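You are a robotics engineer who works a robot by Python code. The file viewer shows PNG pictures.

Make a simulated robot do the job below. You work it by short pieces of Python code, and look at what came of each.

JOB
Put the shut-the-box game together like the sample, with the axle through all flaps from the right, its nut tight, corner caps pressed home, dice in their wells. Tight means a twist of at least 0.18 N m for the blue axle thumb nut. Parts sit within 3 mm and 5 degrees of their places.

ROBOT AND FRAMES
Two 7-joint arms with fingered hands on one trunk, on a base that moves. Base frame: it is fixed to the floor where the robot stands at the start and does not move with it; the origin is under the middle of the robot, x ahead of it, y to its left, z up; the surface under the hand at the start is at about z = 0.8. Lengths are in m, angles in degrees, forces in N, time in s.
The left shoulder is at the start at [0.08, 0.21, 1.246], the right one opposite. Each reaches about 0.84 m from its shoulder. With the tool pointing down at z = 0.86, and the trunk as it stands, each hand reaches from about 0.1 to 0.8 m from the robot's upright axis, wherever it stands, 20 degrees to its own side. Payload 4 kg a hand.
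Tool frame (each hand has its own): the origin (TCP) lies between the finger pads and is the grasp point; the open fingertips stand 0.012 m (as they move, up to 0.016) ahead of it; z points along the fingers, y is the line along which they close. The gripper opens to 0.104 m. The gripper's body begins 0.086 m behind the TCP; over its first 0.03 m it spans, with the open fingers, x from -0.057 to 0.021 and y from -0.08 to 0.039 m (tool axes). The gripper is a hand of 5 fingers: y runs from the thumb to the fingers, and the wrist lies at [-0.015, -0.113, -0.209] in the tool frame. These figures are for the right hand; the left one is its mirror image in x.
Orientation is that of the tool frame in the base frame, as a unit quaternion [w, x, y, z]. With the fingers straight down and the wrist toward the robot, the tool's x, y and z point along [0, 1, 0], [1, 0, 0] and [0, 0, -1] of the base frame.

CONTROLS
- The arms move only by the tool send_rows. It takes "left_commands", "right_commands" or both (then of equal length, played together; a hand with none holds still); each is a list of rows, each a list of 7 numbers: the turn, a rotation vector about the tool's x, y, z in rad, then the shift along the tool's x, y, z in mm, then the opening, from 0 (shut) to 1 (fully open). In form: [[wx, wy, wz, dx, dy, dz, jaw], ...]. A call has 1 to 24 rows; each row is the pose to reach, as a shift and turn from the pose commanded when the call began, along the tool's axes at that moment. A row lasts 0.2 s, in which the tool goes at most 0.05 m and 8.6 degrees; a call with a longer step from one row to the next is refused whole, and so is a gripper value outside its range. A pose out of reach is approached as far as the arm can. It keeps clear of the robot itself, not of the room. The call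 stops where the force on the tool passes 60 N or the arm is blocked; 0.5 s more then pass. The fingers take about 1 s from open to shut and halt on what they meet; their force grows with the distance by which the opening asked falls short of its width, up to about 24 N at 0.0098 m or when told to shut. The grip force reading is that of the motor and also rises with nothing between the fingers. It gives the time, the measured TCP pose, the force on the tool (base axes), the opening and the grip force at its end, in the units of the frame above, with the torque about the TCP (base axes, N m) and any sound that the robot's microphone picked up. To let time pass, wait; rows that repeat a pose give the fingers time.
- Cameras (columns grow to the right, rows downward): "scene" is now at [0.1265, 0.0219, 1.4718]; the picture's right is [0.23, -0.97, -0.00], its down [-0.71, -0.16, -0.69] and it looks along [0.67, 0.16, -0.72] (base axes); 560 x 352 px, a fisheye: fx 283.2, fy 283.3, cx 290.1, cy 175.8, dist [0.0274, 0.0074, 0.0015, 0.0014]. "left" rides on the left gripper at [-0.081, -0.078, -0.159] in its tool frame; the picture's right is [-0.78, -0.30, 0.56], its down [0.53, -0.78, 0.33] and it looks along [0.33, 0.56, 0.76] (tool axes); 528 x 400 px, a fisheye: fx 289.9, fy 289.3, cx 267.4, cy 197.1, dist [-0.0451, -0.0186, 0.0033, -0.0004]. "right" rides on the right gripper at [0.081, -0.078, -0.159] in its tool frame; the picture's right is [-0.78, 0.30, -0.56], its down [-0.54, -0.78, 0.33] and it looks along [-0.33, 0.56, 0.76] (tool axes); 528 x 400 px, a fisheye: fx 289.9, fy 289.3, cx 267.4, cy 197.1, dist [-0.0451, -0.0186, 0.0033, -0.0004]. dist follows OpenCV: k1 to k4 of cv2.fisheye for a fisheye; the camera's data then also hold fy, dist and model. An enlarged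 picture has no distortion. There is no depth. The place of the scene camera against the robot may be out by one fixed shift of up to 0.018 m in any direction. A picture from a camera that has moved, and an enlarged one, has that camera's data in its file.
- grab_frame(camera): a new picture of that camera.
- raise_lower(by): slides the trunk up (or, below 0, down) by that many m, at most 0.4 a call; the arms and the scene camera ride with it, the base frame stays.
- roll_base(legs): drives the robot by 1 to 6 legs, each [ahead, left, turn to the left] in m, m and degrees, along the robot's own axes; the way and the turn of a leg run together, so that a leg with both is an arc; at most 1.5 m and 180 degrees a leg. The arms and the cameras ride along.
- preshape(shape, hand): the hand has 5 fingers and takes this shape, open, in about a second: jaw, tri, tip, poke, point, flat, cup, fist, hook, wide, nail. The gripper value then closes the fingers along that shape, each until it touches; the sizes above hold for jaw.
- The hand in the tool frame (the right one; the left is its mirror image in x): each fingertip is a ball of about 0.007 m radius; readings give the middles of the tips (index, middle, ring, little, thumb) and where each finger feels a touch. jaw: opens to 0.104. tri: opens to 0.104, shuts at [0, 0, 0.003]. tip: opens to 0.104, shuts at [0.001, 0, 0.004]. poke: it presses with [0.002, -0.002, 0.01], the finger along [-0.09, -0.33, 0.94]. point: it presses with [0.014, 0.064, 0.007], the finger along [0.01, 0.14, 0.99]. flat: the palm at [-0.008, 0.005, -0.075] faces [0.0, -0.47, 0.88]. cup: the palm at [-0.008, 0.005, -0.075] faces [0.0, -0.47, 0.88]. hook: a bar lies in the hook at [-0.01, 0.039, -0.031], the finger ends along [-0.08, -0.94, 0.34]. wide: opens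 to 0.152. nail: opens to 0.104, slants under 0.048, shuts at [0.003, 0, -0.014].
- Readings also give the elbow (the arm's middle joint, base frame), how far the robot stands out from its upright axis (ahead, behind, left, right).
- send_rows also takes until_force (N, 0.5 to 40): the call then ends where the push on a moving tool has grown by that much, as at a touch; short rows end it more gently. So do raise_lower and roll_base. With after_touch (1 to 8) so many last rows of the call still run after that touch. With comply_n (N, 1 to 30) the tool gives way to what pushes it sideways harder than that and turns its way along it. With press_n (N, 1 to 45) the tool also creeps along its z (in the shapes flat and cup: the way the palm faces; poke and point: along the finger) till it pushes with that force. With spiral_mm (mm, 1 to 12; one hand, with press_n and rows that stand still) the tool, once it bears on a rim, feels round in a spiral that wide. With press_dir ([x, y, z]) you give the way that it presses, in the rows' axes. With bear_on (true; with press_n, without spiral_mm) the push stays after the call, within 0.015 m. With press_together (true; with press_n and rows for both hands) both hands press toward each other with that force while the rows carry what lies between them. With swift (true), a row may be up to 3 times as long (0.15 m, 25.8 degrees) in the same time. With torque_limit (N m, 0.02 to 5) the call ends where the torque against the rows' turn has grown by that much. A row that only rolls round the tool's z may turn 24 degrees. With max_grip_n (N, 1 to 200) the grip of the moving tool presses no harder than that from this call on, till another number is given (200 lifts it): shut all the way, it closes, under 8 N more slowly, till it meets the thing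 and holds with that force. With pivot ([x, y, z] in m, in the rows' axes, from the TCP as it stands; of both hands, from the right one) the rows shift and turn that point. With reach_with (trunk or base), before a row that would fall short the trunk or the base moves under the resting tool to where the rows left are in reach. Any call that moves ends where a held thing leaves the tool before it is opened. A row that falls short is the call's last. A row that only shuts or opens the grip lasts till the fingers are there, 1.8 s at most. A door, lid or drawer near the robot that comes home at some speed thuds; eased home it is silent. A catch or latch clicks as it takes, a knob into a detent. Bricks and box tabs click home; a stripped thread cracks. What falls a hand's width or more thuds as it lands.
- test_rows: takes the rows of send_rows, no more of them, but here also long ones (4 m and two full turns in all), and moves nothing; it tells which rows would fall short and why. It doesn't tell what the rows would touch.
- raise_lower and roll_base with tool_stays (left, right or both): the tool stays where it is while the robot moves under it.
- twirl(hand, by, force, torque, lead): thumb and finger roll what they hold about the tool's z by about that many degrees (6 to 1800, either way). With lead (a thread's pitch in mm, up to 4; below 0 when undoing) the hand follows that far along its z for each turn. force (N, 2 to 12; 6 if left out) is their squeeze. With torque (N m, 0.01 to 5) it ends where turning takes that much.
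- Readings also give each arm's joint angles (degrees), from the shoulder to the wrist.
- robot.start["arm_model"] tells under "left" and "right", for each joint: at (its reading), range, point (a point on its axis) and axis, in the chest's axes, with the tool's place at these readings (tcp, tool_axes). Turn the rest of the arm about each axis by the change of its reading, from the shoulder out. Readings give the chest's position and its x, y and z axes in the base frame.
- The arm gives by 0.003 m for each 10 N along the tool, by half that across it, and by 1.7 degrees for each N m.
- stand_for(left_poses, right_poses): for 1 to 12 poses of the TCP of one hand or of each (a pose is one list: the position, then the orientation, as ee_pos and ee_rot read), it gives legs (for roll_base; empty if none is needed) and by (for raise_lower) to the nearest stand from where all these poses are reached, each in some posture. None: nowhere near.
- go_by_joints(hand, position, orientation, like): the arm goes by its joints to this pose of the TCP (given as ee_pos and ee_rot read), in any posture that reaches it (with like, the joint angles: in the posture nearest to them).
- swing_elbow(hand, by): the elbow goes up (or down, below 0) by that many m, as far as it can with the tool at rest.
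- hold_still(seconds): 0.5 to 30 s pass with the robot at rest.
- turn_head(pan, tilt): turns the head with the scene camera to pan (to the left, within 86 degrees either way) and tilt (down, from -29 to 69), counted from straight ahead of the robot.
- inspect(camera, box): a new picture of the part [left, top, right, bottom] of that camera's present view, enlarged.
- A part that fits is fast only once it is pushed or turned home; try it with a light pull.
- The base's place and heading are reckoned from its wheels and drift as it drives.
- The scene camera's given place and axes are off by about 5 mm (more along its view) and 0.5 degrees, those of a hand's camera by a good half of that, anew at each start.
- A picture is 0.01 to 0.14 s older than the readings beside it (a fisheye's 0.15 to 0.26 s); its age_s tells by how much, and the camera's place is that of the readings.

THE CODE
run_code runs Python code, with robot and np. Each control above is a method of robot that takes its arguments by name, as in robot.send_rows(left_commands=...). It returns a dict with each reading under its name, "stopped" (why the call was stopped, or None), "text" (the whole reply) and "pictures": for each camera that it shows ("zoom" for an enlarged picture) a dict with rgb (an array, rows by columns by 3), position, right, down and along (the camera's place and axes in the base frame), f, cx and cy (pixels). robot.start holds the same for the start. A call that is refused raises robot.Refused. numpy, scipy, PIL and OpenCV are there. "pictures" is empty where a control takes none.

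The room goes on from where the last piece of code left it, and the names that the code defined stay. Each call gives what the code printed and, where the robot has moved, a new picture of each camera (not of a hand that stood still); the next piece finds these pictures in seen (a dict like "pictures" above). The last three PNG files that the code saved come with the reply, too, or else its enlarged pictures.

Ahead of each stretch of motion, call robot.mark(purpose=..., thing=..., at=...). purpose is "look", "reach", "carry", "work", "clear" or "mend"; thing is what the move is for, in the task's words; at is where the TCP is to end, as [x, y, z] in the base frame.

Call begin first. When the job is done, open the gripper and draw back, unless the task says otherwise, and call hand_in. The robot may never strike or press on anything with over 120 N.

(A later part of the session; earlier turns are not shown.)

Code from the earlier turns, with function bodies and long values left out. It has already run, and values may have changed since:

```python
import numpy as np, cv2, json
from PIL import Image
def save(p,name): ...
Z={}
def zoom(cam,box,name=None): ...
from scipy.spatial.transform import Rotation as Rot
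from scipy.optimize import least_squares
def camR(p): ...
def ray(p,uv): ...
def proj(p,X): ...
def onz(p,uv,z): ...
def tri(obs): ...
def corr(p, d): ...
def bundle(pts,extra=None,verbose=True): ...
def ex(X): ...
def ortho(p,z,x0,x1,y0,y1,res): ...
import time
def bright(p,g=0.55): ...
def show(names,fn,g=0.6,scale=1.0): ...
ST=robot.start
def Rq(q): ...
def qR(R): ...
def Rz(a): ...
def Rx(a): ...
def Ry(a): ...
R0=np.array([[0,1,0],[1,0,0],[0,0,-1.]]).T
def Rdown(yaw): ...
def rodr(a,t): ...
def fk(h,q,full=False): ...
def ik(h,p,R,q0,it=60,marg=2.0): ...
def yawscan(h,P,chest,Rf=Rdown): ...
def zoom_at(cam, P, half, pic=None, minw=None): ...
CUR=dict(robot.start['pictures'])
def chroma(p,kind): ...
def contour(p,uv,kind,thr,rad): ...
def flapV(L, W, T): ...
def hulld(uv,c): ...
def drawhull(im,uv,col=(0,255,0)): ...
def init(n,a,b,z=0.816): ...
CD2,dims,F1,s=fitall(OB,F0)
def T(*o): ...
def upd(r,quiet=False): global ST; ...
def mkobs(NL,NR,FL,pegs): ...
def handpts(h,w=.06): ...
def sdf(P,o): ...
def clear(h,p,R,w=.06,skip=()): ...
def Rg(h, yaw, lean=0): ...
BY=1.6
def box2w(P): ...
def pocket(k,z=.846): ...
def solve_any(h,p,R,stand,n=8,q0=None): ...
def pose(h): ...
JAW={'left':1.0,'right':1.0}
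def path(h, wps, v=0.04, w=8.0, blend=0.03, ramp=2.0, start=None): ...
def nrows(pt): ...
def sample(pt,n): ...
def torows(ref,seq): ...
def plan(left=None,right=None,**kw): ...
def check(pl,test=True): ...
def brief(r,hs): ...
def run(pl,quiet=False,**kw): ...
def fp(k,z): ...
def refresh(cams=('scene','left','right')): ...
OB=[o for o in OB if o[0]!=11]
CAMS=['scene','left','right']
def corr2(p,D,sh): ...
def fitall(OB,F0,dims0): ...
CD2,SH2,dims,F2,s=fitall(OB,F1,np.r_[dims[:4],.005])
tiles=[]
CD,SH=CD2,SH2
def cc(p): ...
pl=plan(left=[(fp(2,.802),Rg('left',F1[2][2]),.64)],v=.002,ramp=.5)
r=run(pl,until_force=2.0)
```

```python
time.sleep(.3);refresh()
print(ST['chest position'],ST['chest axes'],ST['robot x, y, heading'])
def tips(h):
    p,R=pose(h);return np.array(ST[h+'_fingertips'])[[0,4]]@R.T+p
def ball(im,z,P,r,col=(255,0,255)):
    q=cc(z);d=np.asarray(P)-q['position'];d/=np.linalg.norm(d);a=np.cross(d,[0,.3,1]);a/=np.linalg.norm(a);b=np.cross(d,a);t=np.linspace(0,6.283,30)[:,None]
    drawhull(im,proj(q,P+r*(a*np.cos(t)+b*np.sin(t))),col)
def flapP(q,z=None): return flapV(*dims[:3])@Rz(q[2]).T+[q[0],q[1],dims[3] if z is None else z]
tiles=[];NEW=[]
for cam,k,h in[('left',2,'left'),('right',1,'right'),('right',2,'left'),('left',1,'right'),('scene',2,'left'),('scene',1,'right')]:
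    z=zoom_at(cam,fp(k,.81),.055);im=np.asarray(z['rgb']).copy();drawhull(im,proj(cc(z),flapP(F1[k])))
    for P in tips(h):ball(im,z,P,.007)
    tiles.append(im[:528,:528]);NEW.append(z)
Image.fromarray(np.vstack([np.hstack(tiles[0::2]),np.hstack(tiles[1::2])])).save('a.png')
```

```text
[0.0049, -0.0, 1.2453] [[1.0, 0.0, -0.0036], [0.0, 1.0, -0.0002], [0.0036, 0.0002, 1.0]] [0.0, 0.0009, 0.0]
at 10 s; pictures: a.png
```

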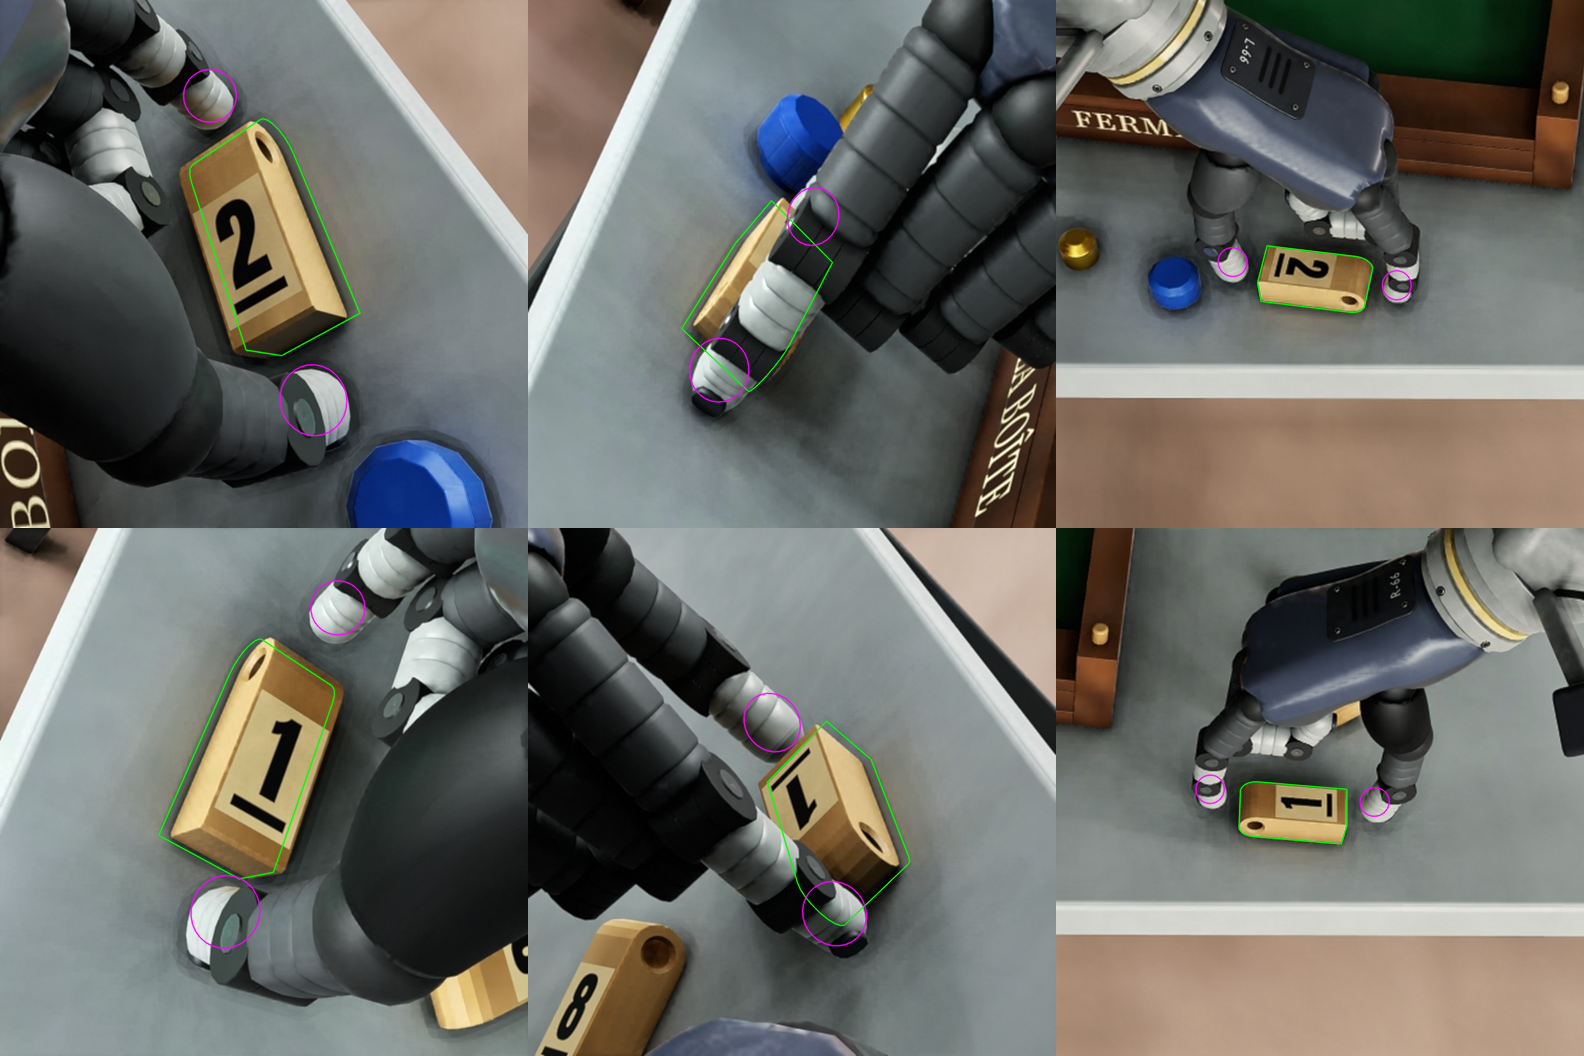

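```python
def fitflap(obs,q0,free=(0,1,2),z0=None,bias=.8,fs=1.0):
    # q = x,y,yaw,z,pitch,roll
    q=np.r_[q0,[dims[3] if z0 is None else z0,0,0]] if len(q0)==3 else np.array(q0,float);free=list(free);V=flapV(*dims[:3]);sc=np.array([1e-3,1e-3,1,1e-3,1,1])
    def f(x):
        qq=q.copy();qq[free]=x*sc[free];P=flapW(qq);return np.concatenate([hulld(proj(cc(z),P),c)-bias for z,c in obs])
    s=least_squares(f,q[free]/sc[free],loss='cauchy',f_scale=4.);s=least_squares(f,s.x,loss='cauchy',f_scale=fs);q[free]=s.x*sc[free]
    return q,float(np.median(np.abs(s.fun)))
def flapR(q): return Rz(q[2])@Ry(q[4])@Rx(q[5])
def flapW(q):
    V=flapV(*dims[:3])-[0,0,dims[2]/2];return V@flapR(q).T+[q[0],q[1],q[3]+dims[2]/2]
for z,k,h in[(NEW[0],2,'left'),(NEW[1],1,'right')]:
    c=contour(z,proj(cc(z),fp(k,.808)),'wood',.12,260);p,R=pose(h)
    print(h,'cam in tool',R.T@(z['position']-p))
    for free,z0 in[((0,1,2),.7967),((0,1,2),.80),((0,1,2,3),.8),((0,1,2,3,4,5),.8)]:
        q,e=fitflap([(z,c)],F1[k],free,z0);print(q,round(e,2),'in tool',R.T@(np.r_[q[:2],q[3]]-p)*1000)
for h in('left','right'):
    p,R=fk(h,ST[h+'_joint angles']);C=np.array(ST['chest axes']).T;print(h,C@p+ST['chest position']-pose(h)[0])
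for h in('left','right'):
    p,R=fk(h,robot.start[h+'_joint angles']);C=np.array(robot.start['chest axes']).T;print(h,C@p+robot.start['chest position']-robot.start[h+'_ee_pos'])
```

```text
left cam in tool [-0.0792 -0.0775 -0.1592]
[  0.5676   0.14   -89.8399   0.7967   0.       0.    ] 0.74 in tool [ 2.5262  1.0387 15.396 ]
[  0.5662   0.1412 -89.804    0.8      0.       0.    ] 0.25 in tool [ 1.071  -0.1547 12.1007]
[  0.5665   0.141  -89.8187   0.7994   0.       0.    ] 0.37 in tool [ 1.3653  0.0929 12.7145]
[  0.5663   0.1411 -89.2452   0.7998   1.2942  -0.2471] 0.25 in tool [ 1.1577 -0.0237 12.2812]
right cam in tool [ 0.0791 -0.0798 -0.1596]
[ 0.6027 -0.0706 93.2015  0.7967  0.      0.    ] 0.91 in tool [-0.0337 -0.474  21.5011]
[ 0.6015 -0.0718 92.8035  0.8     0.      0.    ] 0.27 in tool [ 1.2257 -1.628  18.201 ]
[ 0.6016 -0.0717 92.8146  0.7998  0.      0.    ] 0.3 in tool [ 1.1232 -1.5208 18.4475]
[ 0.6016 -0.0717 92.6037  0.7999  0.5872  0.5929] 0.24 in tool [ 1.1544 -1.5169 18.3496]
left [-0.0011 -0.0006  0.0013]
right [-0.0017 -0.0012  0.0013]
left [-0.0027  0.001   0.0012]
right [-0.0029  0.0006  0.0011]
at 10 s; pictures: none, as the robot has not moved
```

```python
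ZT=0.800
OB=[o for o in OB if not(o[1]['cam']=='scene' and o[0] in(3,4))]
for z,k in[(NEW[0],2),(NEW[1],1),(NEW[4],2),(NEW[5],1)]:OB.append((k,z,contour(z,proj(cc(z),fp(k,.808)),'wood',.12,260)))
def fitall(OB,F0,dims0):
    ks=list(dict.fromkeys(o[0] for o in OB));sig=np.array([[.003,.003,.005]+[.007]*3,[.0018,.0018,.003]+[.004]*3,[.0018,.0018,.003]+[.004]*3])
    key=lambda z:(z['cam'],tuple(np.round(z['position'],4)));stops=list(dict.fromkeys(key(o[1]) for o in OB));ns=len(stops)
    def f(x):
        D=x[:18].reshape(3,6);sh=x[18:21];L,W,T,zt,bias=x[21:26];N=x[26:26+6*ns].reshape(-1,6);Q=x[26+6*ns:].reshape(-1,3);V=flapV(L,W,T)
        res=[(D/sig).ravel(),sh/.009,[(zt-.8)/.0003],(N/([.0004]*3+[.001]*3)).ravel()]
        for k,z,c in OB:
            q=Q[ks.index(k)];P=V@Rz(np.degrees(q[2])).T+[q[0],q[1],zt]
            r_=(hulld(proj(corr2(z,D[CAMS.index(z['cam'])]+N[stops.index(key(z))],sh),P),c)-bias*100)
            res.append(np.sign(r_)*np.sqrt(np.log1p(r_**2))/2)
        return np.concatenate(res)
    x0=np.r_[np.concatenate([CD[c] for c in CAMS]),SH,dims0,np.zeros(6*ns),np.concatenate([[F0[k][0],F0[k][1],np.radians(F0[k][2])] for k in ks])]
    s=least_squares(f,x0,x_scale=0.01,max_nfev=40)
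    x=s.x;print('stop errs',np.round(x[26:26+6*ns].reshape(-1,6)*1000,1))
    return dict(zip(CAMS,x[:18].reshape(3,6))),x[18:21],x[21:26],{k:[*q[:2],np.degrees(q[2])] for k,q in zip(ks,x[26+6*ns:].reshape(-1,3))},s
CD,SH,dims,F2,s=fitall(OB,F1,dims);print(CD,SH,dims);F1.update(F2)
for k in F2:print(k,np.array(F2[k]))
dims[3]=.8
```

```text
stop errs [[ 0.   0.  -0.2  0.2 -0.1 -0.2]
 [ 0.5 -0.1 -0.1  0.1  1.  -0. ]
 [ 0.   0.2 -0.7  0.1 -0.2  0.4]
 [-0.  -0.1  0.1 -0.   0.1  0.1]
 [-1.1  0.3  0.  -0.5 -1.7  0.1]
 [ 0.8 -0.1  0.6 -0.   1.1 -0.4]
 [ 0.6 -0.2  0.   0.2  0.7 -0.2]
 [-0.7  0.1  0.1 -0.1 -0.9  0.1]
 [ 0.   0.   0.1 -0.2  0.  -0. ]]
{'scene': array([ 0.0003, -0.0013, -0.0019, -0.0008,  0.0061, -0.0089]), 'left': array([ 0.0002,  0.0007, -0.003 , -0.002 , -0.0006, -0.0011]), 'right': array([ 0.0015,  0.004 , -0.002 , -0.0011,  0.0008,  0.0023])} [-0.0026 -0.0098 -0.0047] [0.0518 0.0223 0.0155 0.8    0.0067]
6 [ 1.0706  0.4661 -2.0393]
7 [   1.0539    0.3431 -138.0636]
12 [   0.9949    0.2472 -140.5525]
8 [   0.6846   -0.0806 -139.2642]
1 [ 0.6004 -0.0718 92.695 ]
10 [ 0.7623 -0.1599 78.8651]
2 [  0.5653   0.1395 -89.872 ]
5 [ 1.1534 -0.27   17.5034]
3 [ 1.0479 -0.2814 24.2963]
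4 [  0.9711  -0.2809 -70.6824]
at 10 s; pictures: none, as the robot has not moved
```

```python
pl=plan(left=[([.5662,.1412,.816],Rg('left',-89.8),.62)],right=[([.6015,-.0718,.816],Rg('right',92.8),.62)],v=.01,ramp=1)
r=run(pl)
def grip(hs,j=0.,n=8,rows=1):
    r=upd(robot.send_rows(**{h+'_commands':[[0,0,0,0,0,0,j]]*rows for h in hs},max_grip_n=n))
    for h in hs:JAW[h]=j
    brief(r,hs)
    for h in hs:print('  tips',np.array(r[h+'_fingertips'])[[0,4]].tolist())
    return r
r=grip(['left','right'])
GR={h:pose(h) for h in('left','right')}
```

```text
left t 11.0 pos [0.5656, 0.141, 0.8148] F [0.1, 0.2, -0.1] w 0.0647 g 0.0 elbow [0.2751, 0.2445, 1.0205] q [8.7, 45.2, -8.8, 42.4, 43.5, -89.1, -93.6]
right t 11.0 pos [0.6013, -0.0715, 0.8162] F [0.8, -0.8, 0.5] w 0.0646 g 0.0 elbow [0.3269, -0.2211, 1.0711] q [1.1, 57.8, -19.3, 21.5, 54.3, -78.7, -94.8]
{"left joints allow a turn about the tool's z of": [30.0, -210.0], "right joints allow a turn about the tool's z of": [180.0, 0.0]}
  err mm [-0.6 -0.2 -1.2] deg [-0.34 -0.    0.14]
  err mm [-0.2  0.3  0.2] deg [-0.11 -0.12  0.18]
left t 12.5 pos [0.5655, 0.1411, 0.8151] F [0.2, 0.6, 0.0] w 0.0455 g 8.6 elbow [0.2751, 0.2445, 1.0205] q [8.7, 45.2, -8.8, 42.4, 43.5, -89.1, -93.7]
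right t 12.5 pos [0.6015, -0.0707, 0.8168] F [0.0, 0.0, 1.8] w 0.0458 g 8.1 elbow [0.3269, -0.2211, 1.0711] q [1.1, 57.8, -19.3, 21.6, 54.3, -78.8, -94.8]
{'left_mean force': [-0.24, 0.03, -0.09], 'left_touch': [[-0.0002, 0.0248, 0.0046], None, None, None, [0.0, -0.0259, 0.003]], 'right_mean force': [0.06, -0.09, 0.15], 'right_touch': [[0.0005, 0.0247, 0.0049], None, None, None, [0.0002, -0.0269, 0.0029]], "left joints allow a turn about the tool's z of": [30.0, -210.0], "right joints allow a turn about the tool's z of": [180.0, 0.0]}
  tips [[0.0002, 0.0307, 0.0039], [-0.0008, -0.0318, 0.0025]]
  tips [[-0.0001, 0.0292, 0.0031], [0.0004, -0.0311, 0.0028]]
at 12 s; pictures: scene, right, left
```

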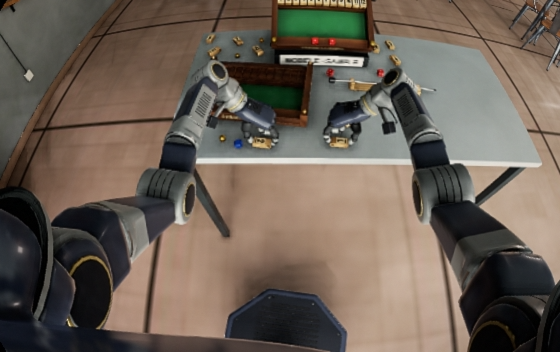

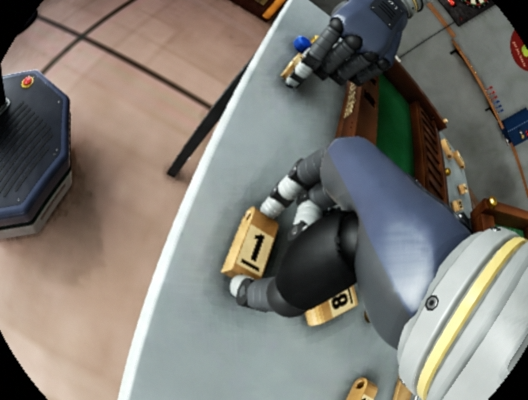

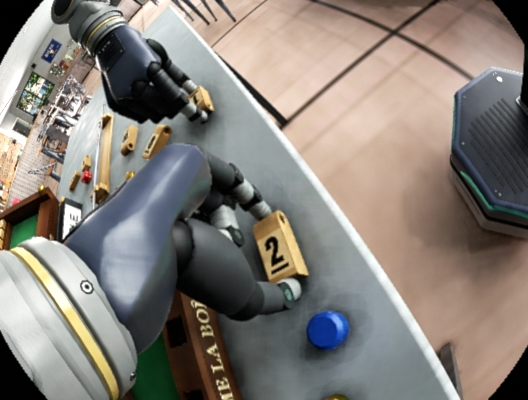

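```python
robot.mark(purpose='carry',thing='flap 2 and flap 1 to their pockets',at=[0.83,0.33,0.845])
pl=plan(left=[([.5655,.141,.87],None,None),([.43,.23,.92],Rg('left',-4),None)],right=[([.6015,-.071,.87],None,None),([.40,-.04,.93],Rg('right',-4),None)])
check(pl);r=run(pl)
F1[11]=init('fL',(82,213),(170,182),.8155);F1[9]=init('R3',(252,174),(283,112),.8155)
poses={}
for h,k,dy,ln in[('left',6,0,0),('left',11,0,0),('left',7,90,0),('left',7,180,10),('left',12,90,0),('right',8,0,0),('right',10,0,0),('right',3,0,0),('right',4,0,10),('right',5,0,0),('right',9,0,12)]:
    poses[f'{h[0]}{k}/{dy}']=(h,np.r_[F1[k][:2],.816],Rg(h,F1[k][2]+dy,ln))
for h,k,yw in[('left',2,0),('left',11,0),('left',7,90),('left',7,180),('left',12,0),('left',12,180),('right',1,0),('right',3,0),('right',10,0)]:
    poses[f'{h[0]}p{k}/{yw}']=(h,pocket(k),Rg(h,yw+BY))
for stand in[(.43,.05,6,1.245),(.43,.05,6,1.2),(.425,.06,5,1.2),(.43,.04,6,1.21)]:
    print(stand,{k:(('' if q is not None else 'X')+'%.3f'%d) for k,(h,p,R) in poses.items() for q,d in[solve_any(h,p,R,stand)] if q is None or d>.55})
```

```text
left rows 16 clearance ((34, 'thumb', 'table'), 0)
   every row is in reach
left fingertips at the last pose, as now bent (base frame): [[0.46, 0.227, 0.916], [0.427, 0.238, 0.972], [0.425, 0.254, 0.98], [0.425, 0.266, 0.986], [0.398, 0.231, 0.917]]
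right rows 16 clearance ((37, 'thumb', 'table'), 0)
   every row is in reach
right fingertips at the last pose, as now bent (base frame): [[0.429, -0.043, 0.926], [0.397, -0.05, 0.982], [0.39, -0.066, 0.99], [0.39, -0.077, 0.996], [0.368, -0.039, 0.927]]
left t 13.6 pos [0.5656, 0.1412, 0.85] F [0.7, 0.6, -0.4] w 0.0464 g 8.5 elbow [0.2745, 0.2472, 1.0204] q [9.1, 45.3, -8.6, 49.0, 43.4, -94.0, -89.1]
right t 13.6 pos [0.6022, -0.0715, 0.8526] F [-0.2, 0.3, -0.4] w 0.0175 g 0.1 elbow [0.3169, -0.2302, 1.0662] q [2.8, 56.5, -19.5, 31.6, 53.2, -84.1, -88.2]
STOPPED: stopped in row 4 (right hand): the held thing left the tool; the commanded pose is now the measured one
{'left_touch': [[0.0005, 0.0242, 0.0045], None, None, None, [0.0003, -0.0262, 0.0029]], "left joints allow a turn about the tool's z of": [40.0, -220.0], "right joints allow a turn about the tool's z of": [180.0, -10.0], 'stopped in row 4 (right hand)': 'the held thing left the tool; the commanded pose is now the measured one'}
  err mm [135.6 -88.8 -70. ] deg [ -0.18  -0.17 -85.08]
  err mm [202.2 -31.5 -77.4] deg [ 0.09  0.09 96.41]
(0.43, 0.05, 6, 1.245) {'l6/0': '0.566', 'l7/90': '0.577', 'r5/0': '0.590', 'lp12/180': '0.551', 'rp1/0': '0.558'}
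(0.43, 0.05, 6, 1.2) {'l7/90': '0.561', 'r5/0': '0.575'}
(0.425, 0.06, 5, 1.2) {'l7/90': '0.559', 'r5/0': '0.585'}
(0.43, 0.04, 6, 1.21) {'l6/0': '0.557', 'l7/90': '0.567', 'r5/0': '0.575', 'rp1/0': '0.556'}
at 14 s; pictures: scene, right, left
```

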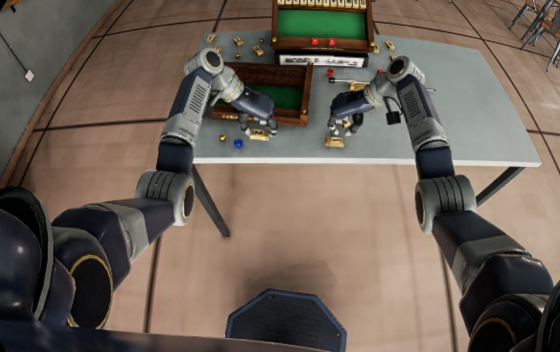

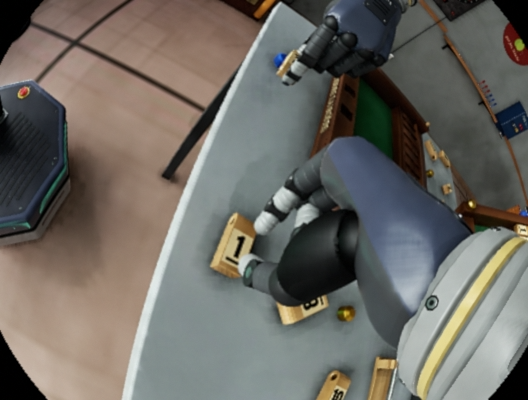

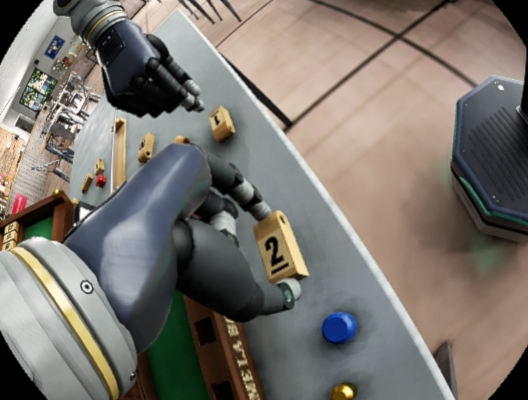

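```python
refresh()
def inhand(h,flip=False,Rf=None,showit=None):
    p,R=pose(h);Rf=R@R0.T@Rz(180 if flip else 0) if Rf is None else Rf
    e=Rot.from_matrix(Rf).as_euler('ZYX',degrees=True);c0=p+R@[0,0,.007]
    z=zoom_at(h,c0,.045);c=contour(z,proj(cc(z),c0),'wood',.12,260)
    q,err=fitflap([(z,c)],[c0[0],c0[1],e[0],c0[2]-dims[2]/2,e[1],e[2]],(0,1,2,3,4,5))
    C=np.r_[q[:2],q[3]+dims[2]/2];Rq_=flapR(q)
    print(h,'flap',q,'res',round(err,2),'centre in tool mm',np.round(R.T@(C-p)*1000,1),'rot',np.round(Rot.from_matrix(R0@R.T@Rq_).as_euler('ZYX',degrees=True),1))
    im=np.asarray(z['rgb']).copy();drawhull(im,proj(cc(z),flapW(q)))
    for P in tips(h):ball(im,z,P,.007)
    return R.T@(C-p),R.T@Rq_,im
def seeflap(cam,k,free=(0,1,2),half=.042):
    P=fp(k,.808);z=zoom_at(cam,P,half);c=contour(z,proj(cc(z),P),'wood',.12,260);q,e=fitflap([(z,c)],F1[k],free,.8)
    print(cam,'flap',k,q,'res',round(e,2),'moved',np.round((q[:2]-F1[k][:2])*1000,1),round(q[2]-F1[k][2],1));im=np.asarray(z['rgb']).copy();drawhull(im,proj(cc(z),flapW(q)))
    return q,im
def sheet(ims,fn='a.png',cols=3):
    ims=[np.pad(i[:560,:560],((0,560-min(560,i.shape[0])),(0,560-min(560,i.shape[1])),(0,0))) for i in ims];cols=min(cols,len(ims))
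    while len(ims)%cols:ims.append(np.zeros_like(ims[0]))
    Image.fromarray(np.vstack([np.hstack(ims[i:i+cols]) for i in range(0,len(ims),cols)])).save(fn)
t_,R_,i1=inhand('left');q,i2=seeflap('right',1);q2,i3=seeflap('scene',1);sheet([i1,i2,i3])
```

```text
left flap [  0.5641   0.1399 -88.6103   0.8326   2.3816   4.7307] res 0.24 centre in tool mm [-1.5  1.2  9.6] rot [0.5 2.6 4.7]
right flap 1 [ 0.6001 -0.0622 92.1479  0.8     0.      0.    ] res 0.42 moved [-0.4  9.6] -0.5
scene flap 1 [ 0.5995 -0.0615 91.9895  0.8     0.      0.    ] res 0.31 moved [-0.9 10.2] -0.7
at 14 s; pictures: a.png
```

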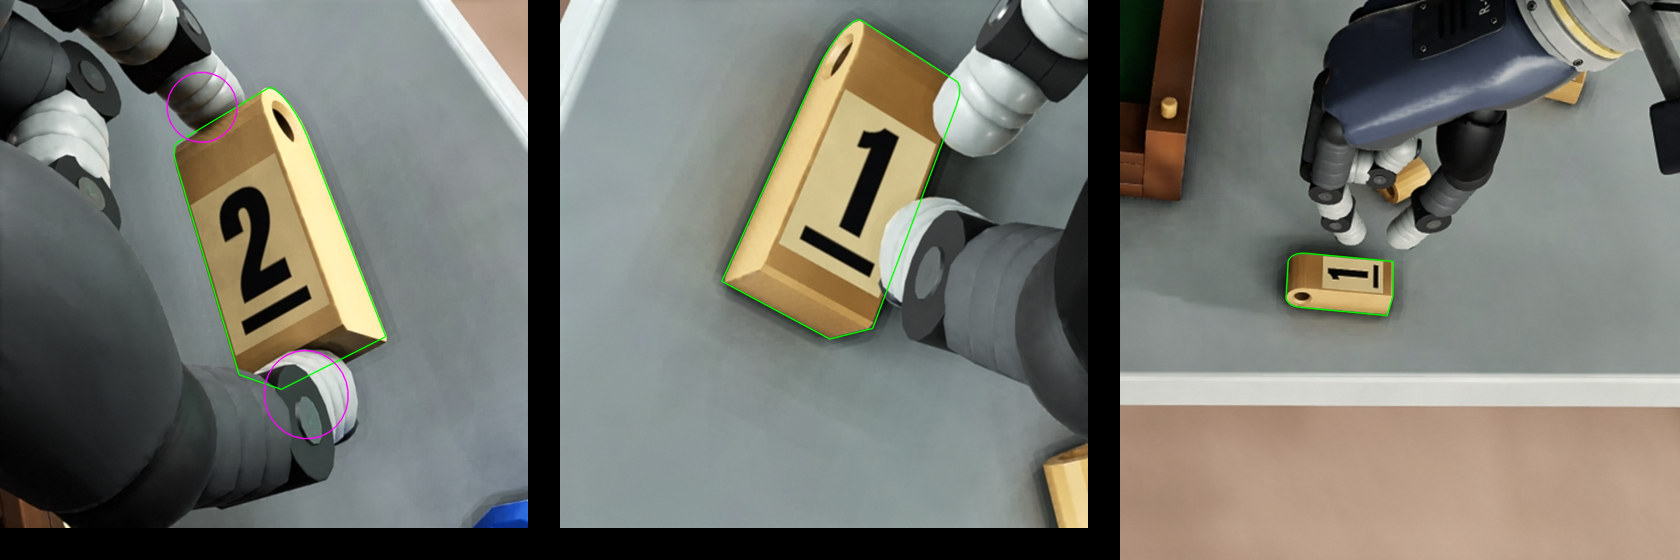

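```python
import os,glob
fs=sorted(glob.glob('/workdir/runs/start0/**/*left*.png',recursive=True));print(fs, os.listdir('.')[:10])
if len(fs)>=2:
    ims=[cv2.resize(np.array(Image.open(f).convert('RGB'))[195:305,225:335],(550,550),interpolation=cv2.INTER_CUBIC) for f in fs[-3:]]
    for im in ims:
        for g in range(0,550,50):cv2.line(im,(g,0),(g,550),(0,255,0),1);cv2.line(im,(0,g),(550,g),(0,255,0),1)
    sheet(ims)
```

```text
['/workdir/runs/start0/pics/000_left.png', '/workdir/runs/start0/pics/001_left.png', '/workdir/runs/start0/pics/059_left.png', '/workdir/runs/start0/pics/061_left.png', '/workdir/runs/start0/pics/064_left.png', '/workdir/runs/start0/pics/066_left.png', '/workdir/runs/start0/pics/068_left.png', '/workdir/runs/start0/pics/084_left.png', '/workdir/runs/start0/pics/086_left.png', '/workdir/runs/start0/pics/096_left.png', '/workdir/runs/start0/pics/100_left.png', '/workdir/runs/start0/pics/102_left.png'] ['now.json', '.link', '.new', 'a.png', 'top.png', '.mark', 'c.png', '.shown', 'printed.txt', 'pics']
at 14 s; pictures: a.png
```

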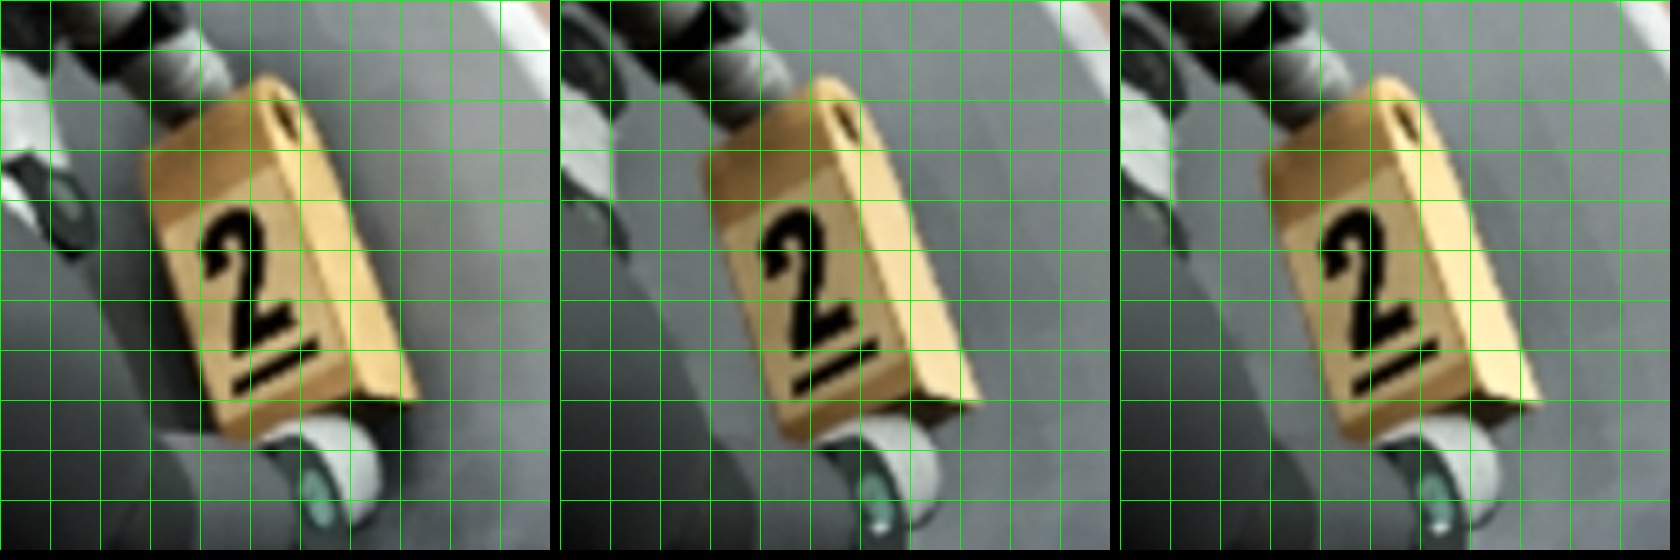

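```python
F1[1]=list(q[:3])
robot.mark(purpose='mend',thing='flap 1, which slid out of the pinch',at=[0.6,-0.062,0.813])
pl=plan(right=[(fp(1,.845),Rg('right',F1[1][2]),.64),(fp(1,.813),None,.62)],v=.02,blend=.008)
r=run(pl);refresh(['right']);q,i2=seeflap('right',1);p,R=pose('right');print(R.T@(np.r_[q[:2],.8]-p)*1000)
```

```text
right t 16.0 pos [0.5968, -0.0634, 0.8149] F [-0.4, -0.3, 0.5] w 0.0658 g 0.1 elbow [0.3167, -0.2236, 1.0588] q [0.8, 55.3, -18.8, 25.6, 53.4, -78.1, -92.2]
{'left_touch': [[-0.0007, 0.0252, 0.0052], None, None, None, [-0.0006, -0.0258, 0.0026]], "right joints allow a turn about the tool's z of": [170.0, -10.0]}
  err mm [-3.3 -1.2  1.9] deg [ 0.01 -0.46 -0.31]
right flap 1 [ 0.5994 -0.0615 92.3633  0.8     0.      0.    ] res 0.39 moved [-0.6  0.6] 0.2
[-2.5537  1.7747 14.9207]
at 16 s; pictures: scene, right, 109_zoom.png
```

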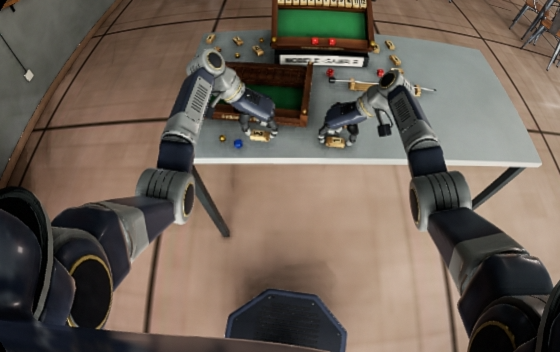

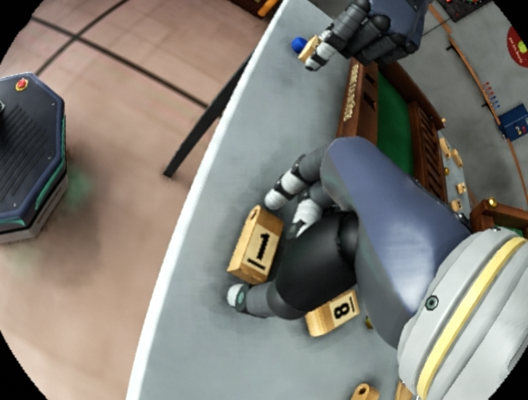

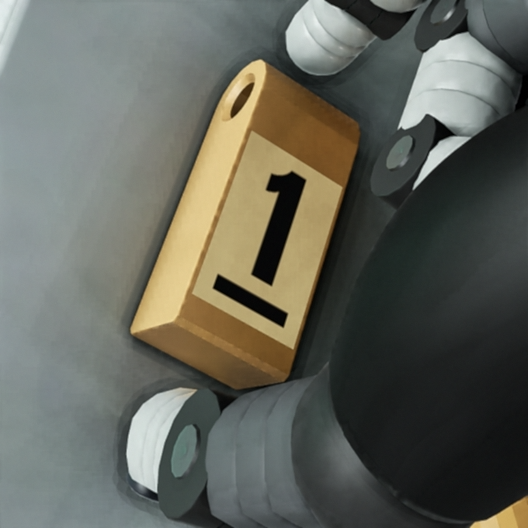

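```python
F1[1]=list(q[:3])
pl=plan(right=[(fp(1,.813),Rg('right',F1[1][2]),.6)],v=.01,ramp=1)
r=run(pl)
if abs(pose('right')[0][2]-.813)<.0012: r=grip(['right'])
```

```text
right t 16.8 pos [0.6002, -0.0605, 0.8122] F [-0.5, -0.9, 1.0] w 0.0633 g 0.1 elbow [0.3217, -0.2144, 1.0677] q [-0.2, 57.4, -18.6, 21.6, 53.8, -77.5, -93.7]
{'left_touch': [[-0.0002, 0.0248, 0.0052], None, None, None, [-0.0001, -0.0258, 0.0024]], "right joints allow a turn about the tool's z of": [170.0, 0.0]}
  err mm [ 0.8  1.  -0.8] deg [-0.12  0.23  0.04]
right t 18.3 pos [0.6002, -0.0607, 0.8119] F [0.1, 0.4, -0.8] w 0.0462 g 8.4 elbow [0.3217, -0.2144, 1.0677] q [-0.1, 57.3, -18.6, 21.6, 53.8, -77.5, -93.7]
{'left_mean force': [-0.1, 0.07, -0.23], 'left_touch': [[-0.0007, 0.0253, 0.0054], None, None, None, [-0.0005, -0.0268, 0.0032]], 'right_mean force': [-0.02, -0.27, -0.2], 'right_touch': [[0.0, 0.0261, 0.0049], None, None, None, [0.0005, -0.0256, 0.0035]], "right joints allow a turn about the tool's z of": [170.0, 0.0]}
  tips [[-0.0002, 0.0306, 0.004], [0.0, -0.0319, 0.003]]
at 18 s; pictures: scene, right
```

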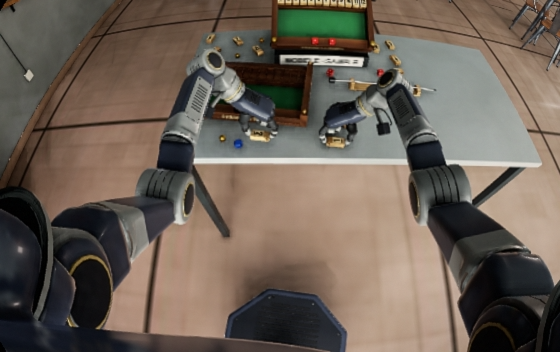

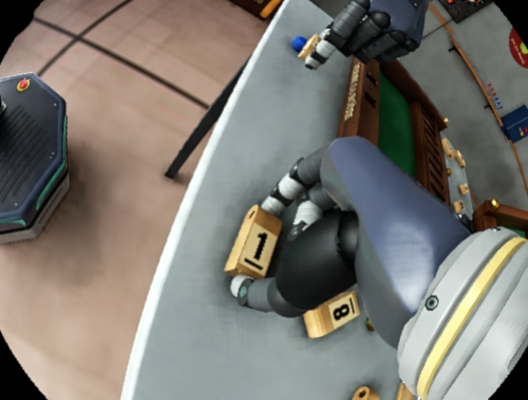

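```python
robot.mark(purpose='carry',thing='flap 2 and flap 1 to their pockets',at=[0.83,0.33,0.845])
old={h:np.asarray(CUR[h]['rgb']).copy() for h in('left',)};refresh(['right']);old['right']=np.asarray(CUR['right']['rgb']).copy()
pl=plan(left=[([.5655,.141,.875],None,None),([.43,.22,.91],Rg('left',-4),None)],right=[([.60,-.061,.865],None,None),([.40,-.04,.93],Rg('right',-4),None)])
r=run(pl);refresh()
def cmp(h,a,b):
    x0=225 if h=='left' else 195
    ims=[cv2.resize(i[195:305,x0:x0+110],(550,550),interpolation=cv2.INTER_CUBIC) for i in(a,b)]
    for im in ims:
        for g in range(0,550,50):cv2.line(im,(g,0),(g,550),(0,255,0),1);cv2.line(im,(0,g),(550,g),(0,255,0),1)
    return ims
sheet(cmp('left',old['left'],np.asarray(CUR['left']['rgb']))+cmp('right',old['right'],np.asarray(CUR['right']['rgb'])),cols=2)
```

```text
left t 22.6 pos [0.4294, 0.2208, 0.9081] F [-0.9, -1.3, -0.6] w 0.046 g 7.9 elbow [0.0712, 0.2073, 0.945] q [9.4, 2.3, -1.2, 119.0, 7.4, -84.7, -10.6]
right t 22.6 pos [0.3997, -0.0389, 0.9297] F [-0.1, 0.5, -0.2] w 0.0464 g 8.2 elbow [0.116, -0.2127, 0.9451] q [-13.8, 10.6, -27.6, 116.4, -21.3, -98.1, 37.7]
{'left_touch': [[0.0005, 0.0247, 0.0049], None, None, None, [-0.0002, -0.0261, 0.004]], 'right_touch': [[-0.0002, 0.026, 0.0051], None, None, None, [0.0002, -0.0257, 0.0024]], "left joints allow a turn about the tool's z of": [210.0, -80.0], "right joints allow a turn about the tool's z of": [30.0, -250.0]}
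  err mm [-0.6  0.8 -1.9] deg [-0.01 -0.16  0.03]
  err mm [-0.3  1.1 -0.3] deg [-0.25 -0.23  0.19]
at 23 s; pictures: scene, right, left, a.png
```

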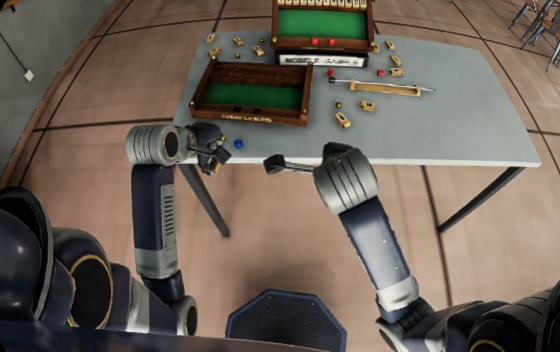

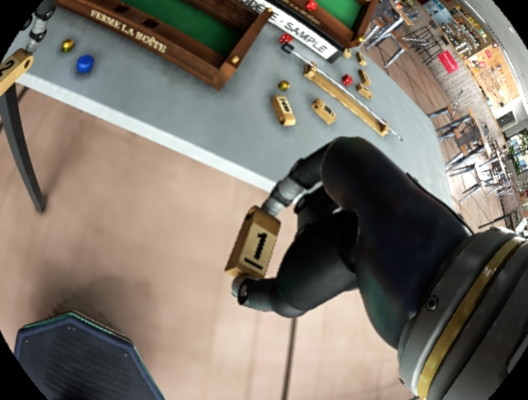

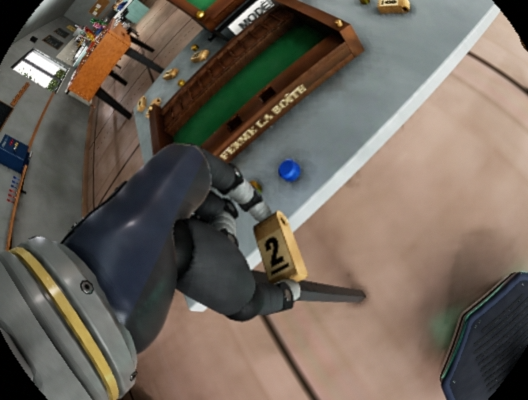

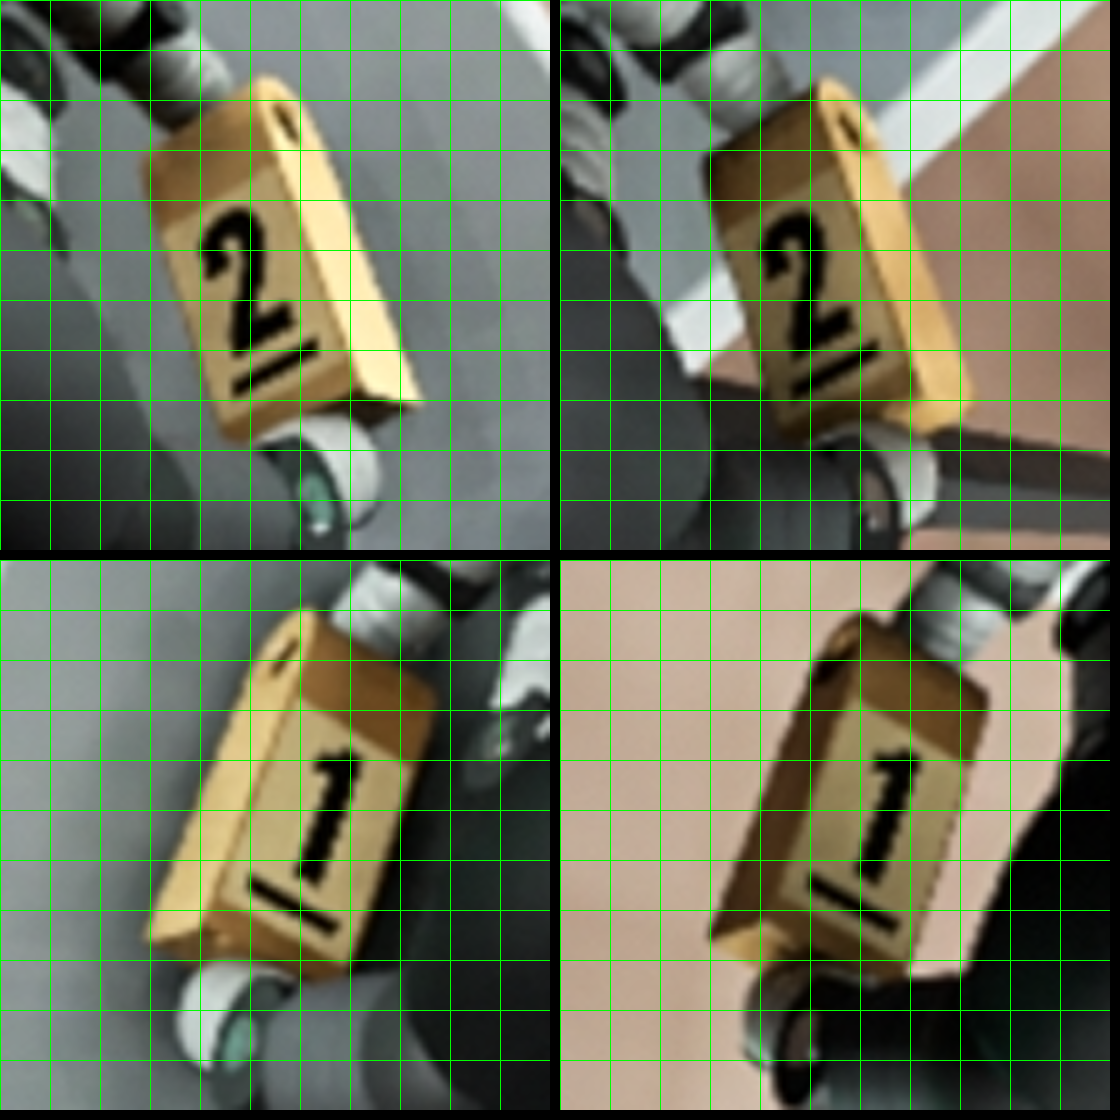

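```python
r=upd(robot.roll_base(legs=[[0.432,0.022,6]]));brief(r,['left','right']);print(r['robot x, y, heading'],r['chest position'],r['stands out'])
```

```text
left t 25.6 pos [0.8312, 0.3061, 0.9097] F [-0.4, 0.5, -0.8] w 0.0458 g 7.8 elbow [0.4754, 0.2621, 0.944] q [9.4, 2.1, -1.3, 119.2, 7.4, -84.8, -10.5]
right t 25.6 pos [0.8261, 0.0448, 0.93] F [0.2, 0.3, -0.4] w 0.0464 g 8.3 elbow [0.5621, -0.1527, 0.9497] q [-13.8, 10.6, -27.6, 116.6, -21.3, -98.1, 37.6]
{'left_touch': [[0.0, 0.0252, 0.0049], None, None, None, [-0.0002, -0.0271, 0.0031]], 'right_touch': [[0.0003, 0.0263, 0.0049], None, None, None, [0.0, -0.0263, 0.0024]]}
[0.4268, 0.0464, 5.7] [0.4266, 0.0448, 1.2446] [0.479, 0.27, 0.285, 0.288]
at 26 s; pictures: scene, right, left
```

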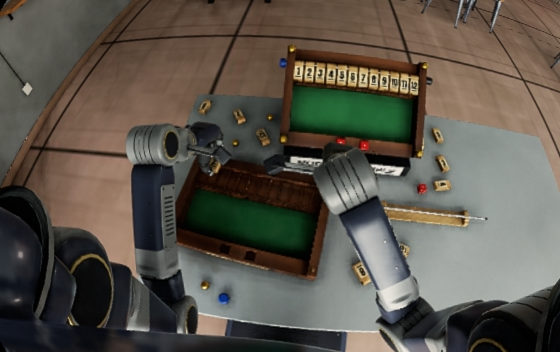

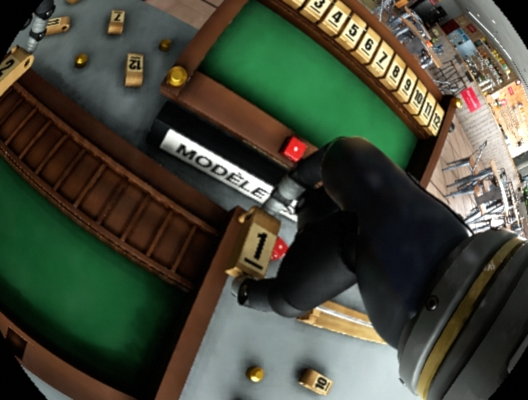

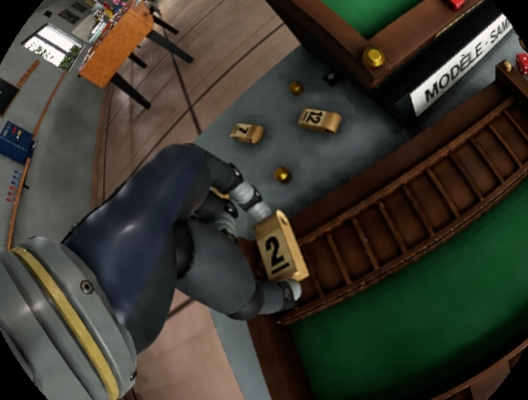

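```python
refresh()
def zb(cam,box):
    p=robot.inspect(camera=cam,box=box)['pictures']['zoom'];p['cam']=cam;return p
Z['pR1']=zb('right',[140,195,250,305]);Z['pL1']=zb('left',[260,215,380,335]);Z['pL2']=zb('left',[430,70,528,200]);Z['pR2']=zb('right',[0,70,100,200]);Z['pS1']=zb('scene',[185,150,255,220]);Z['pS2']=zb('scene',[265,160,335,230])
show(['pR1'],'a.png',g=.5,scale=2);show(['pL1'],'b.png',g=.5,scale=2);show(['pS1','pS2'],'c.png',g=.5,scale=1.4)
```

```text
at 26 s; pictures: a.png, b.png, c.png
```

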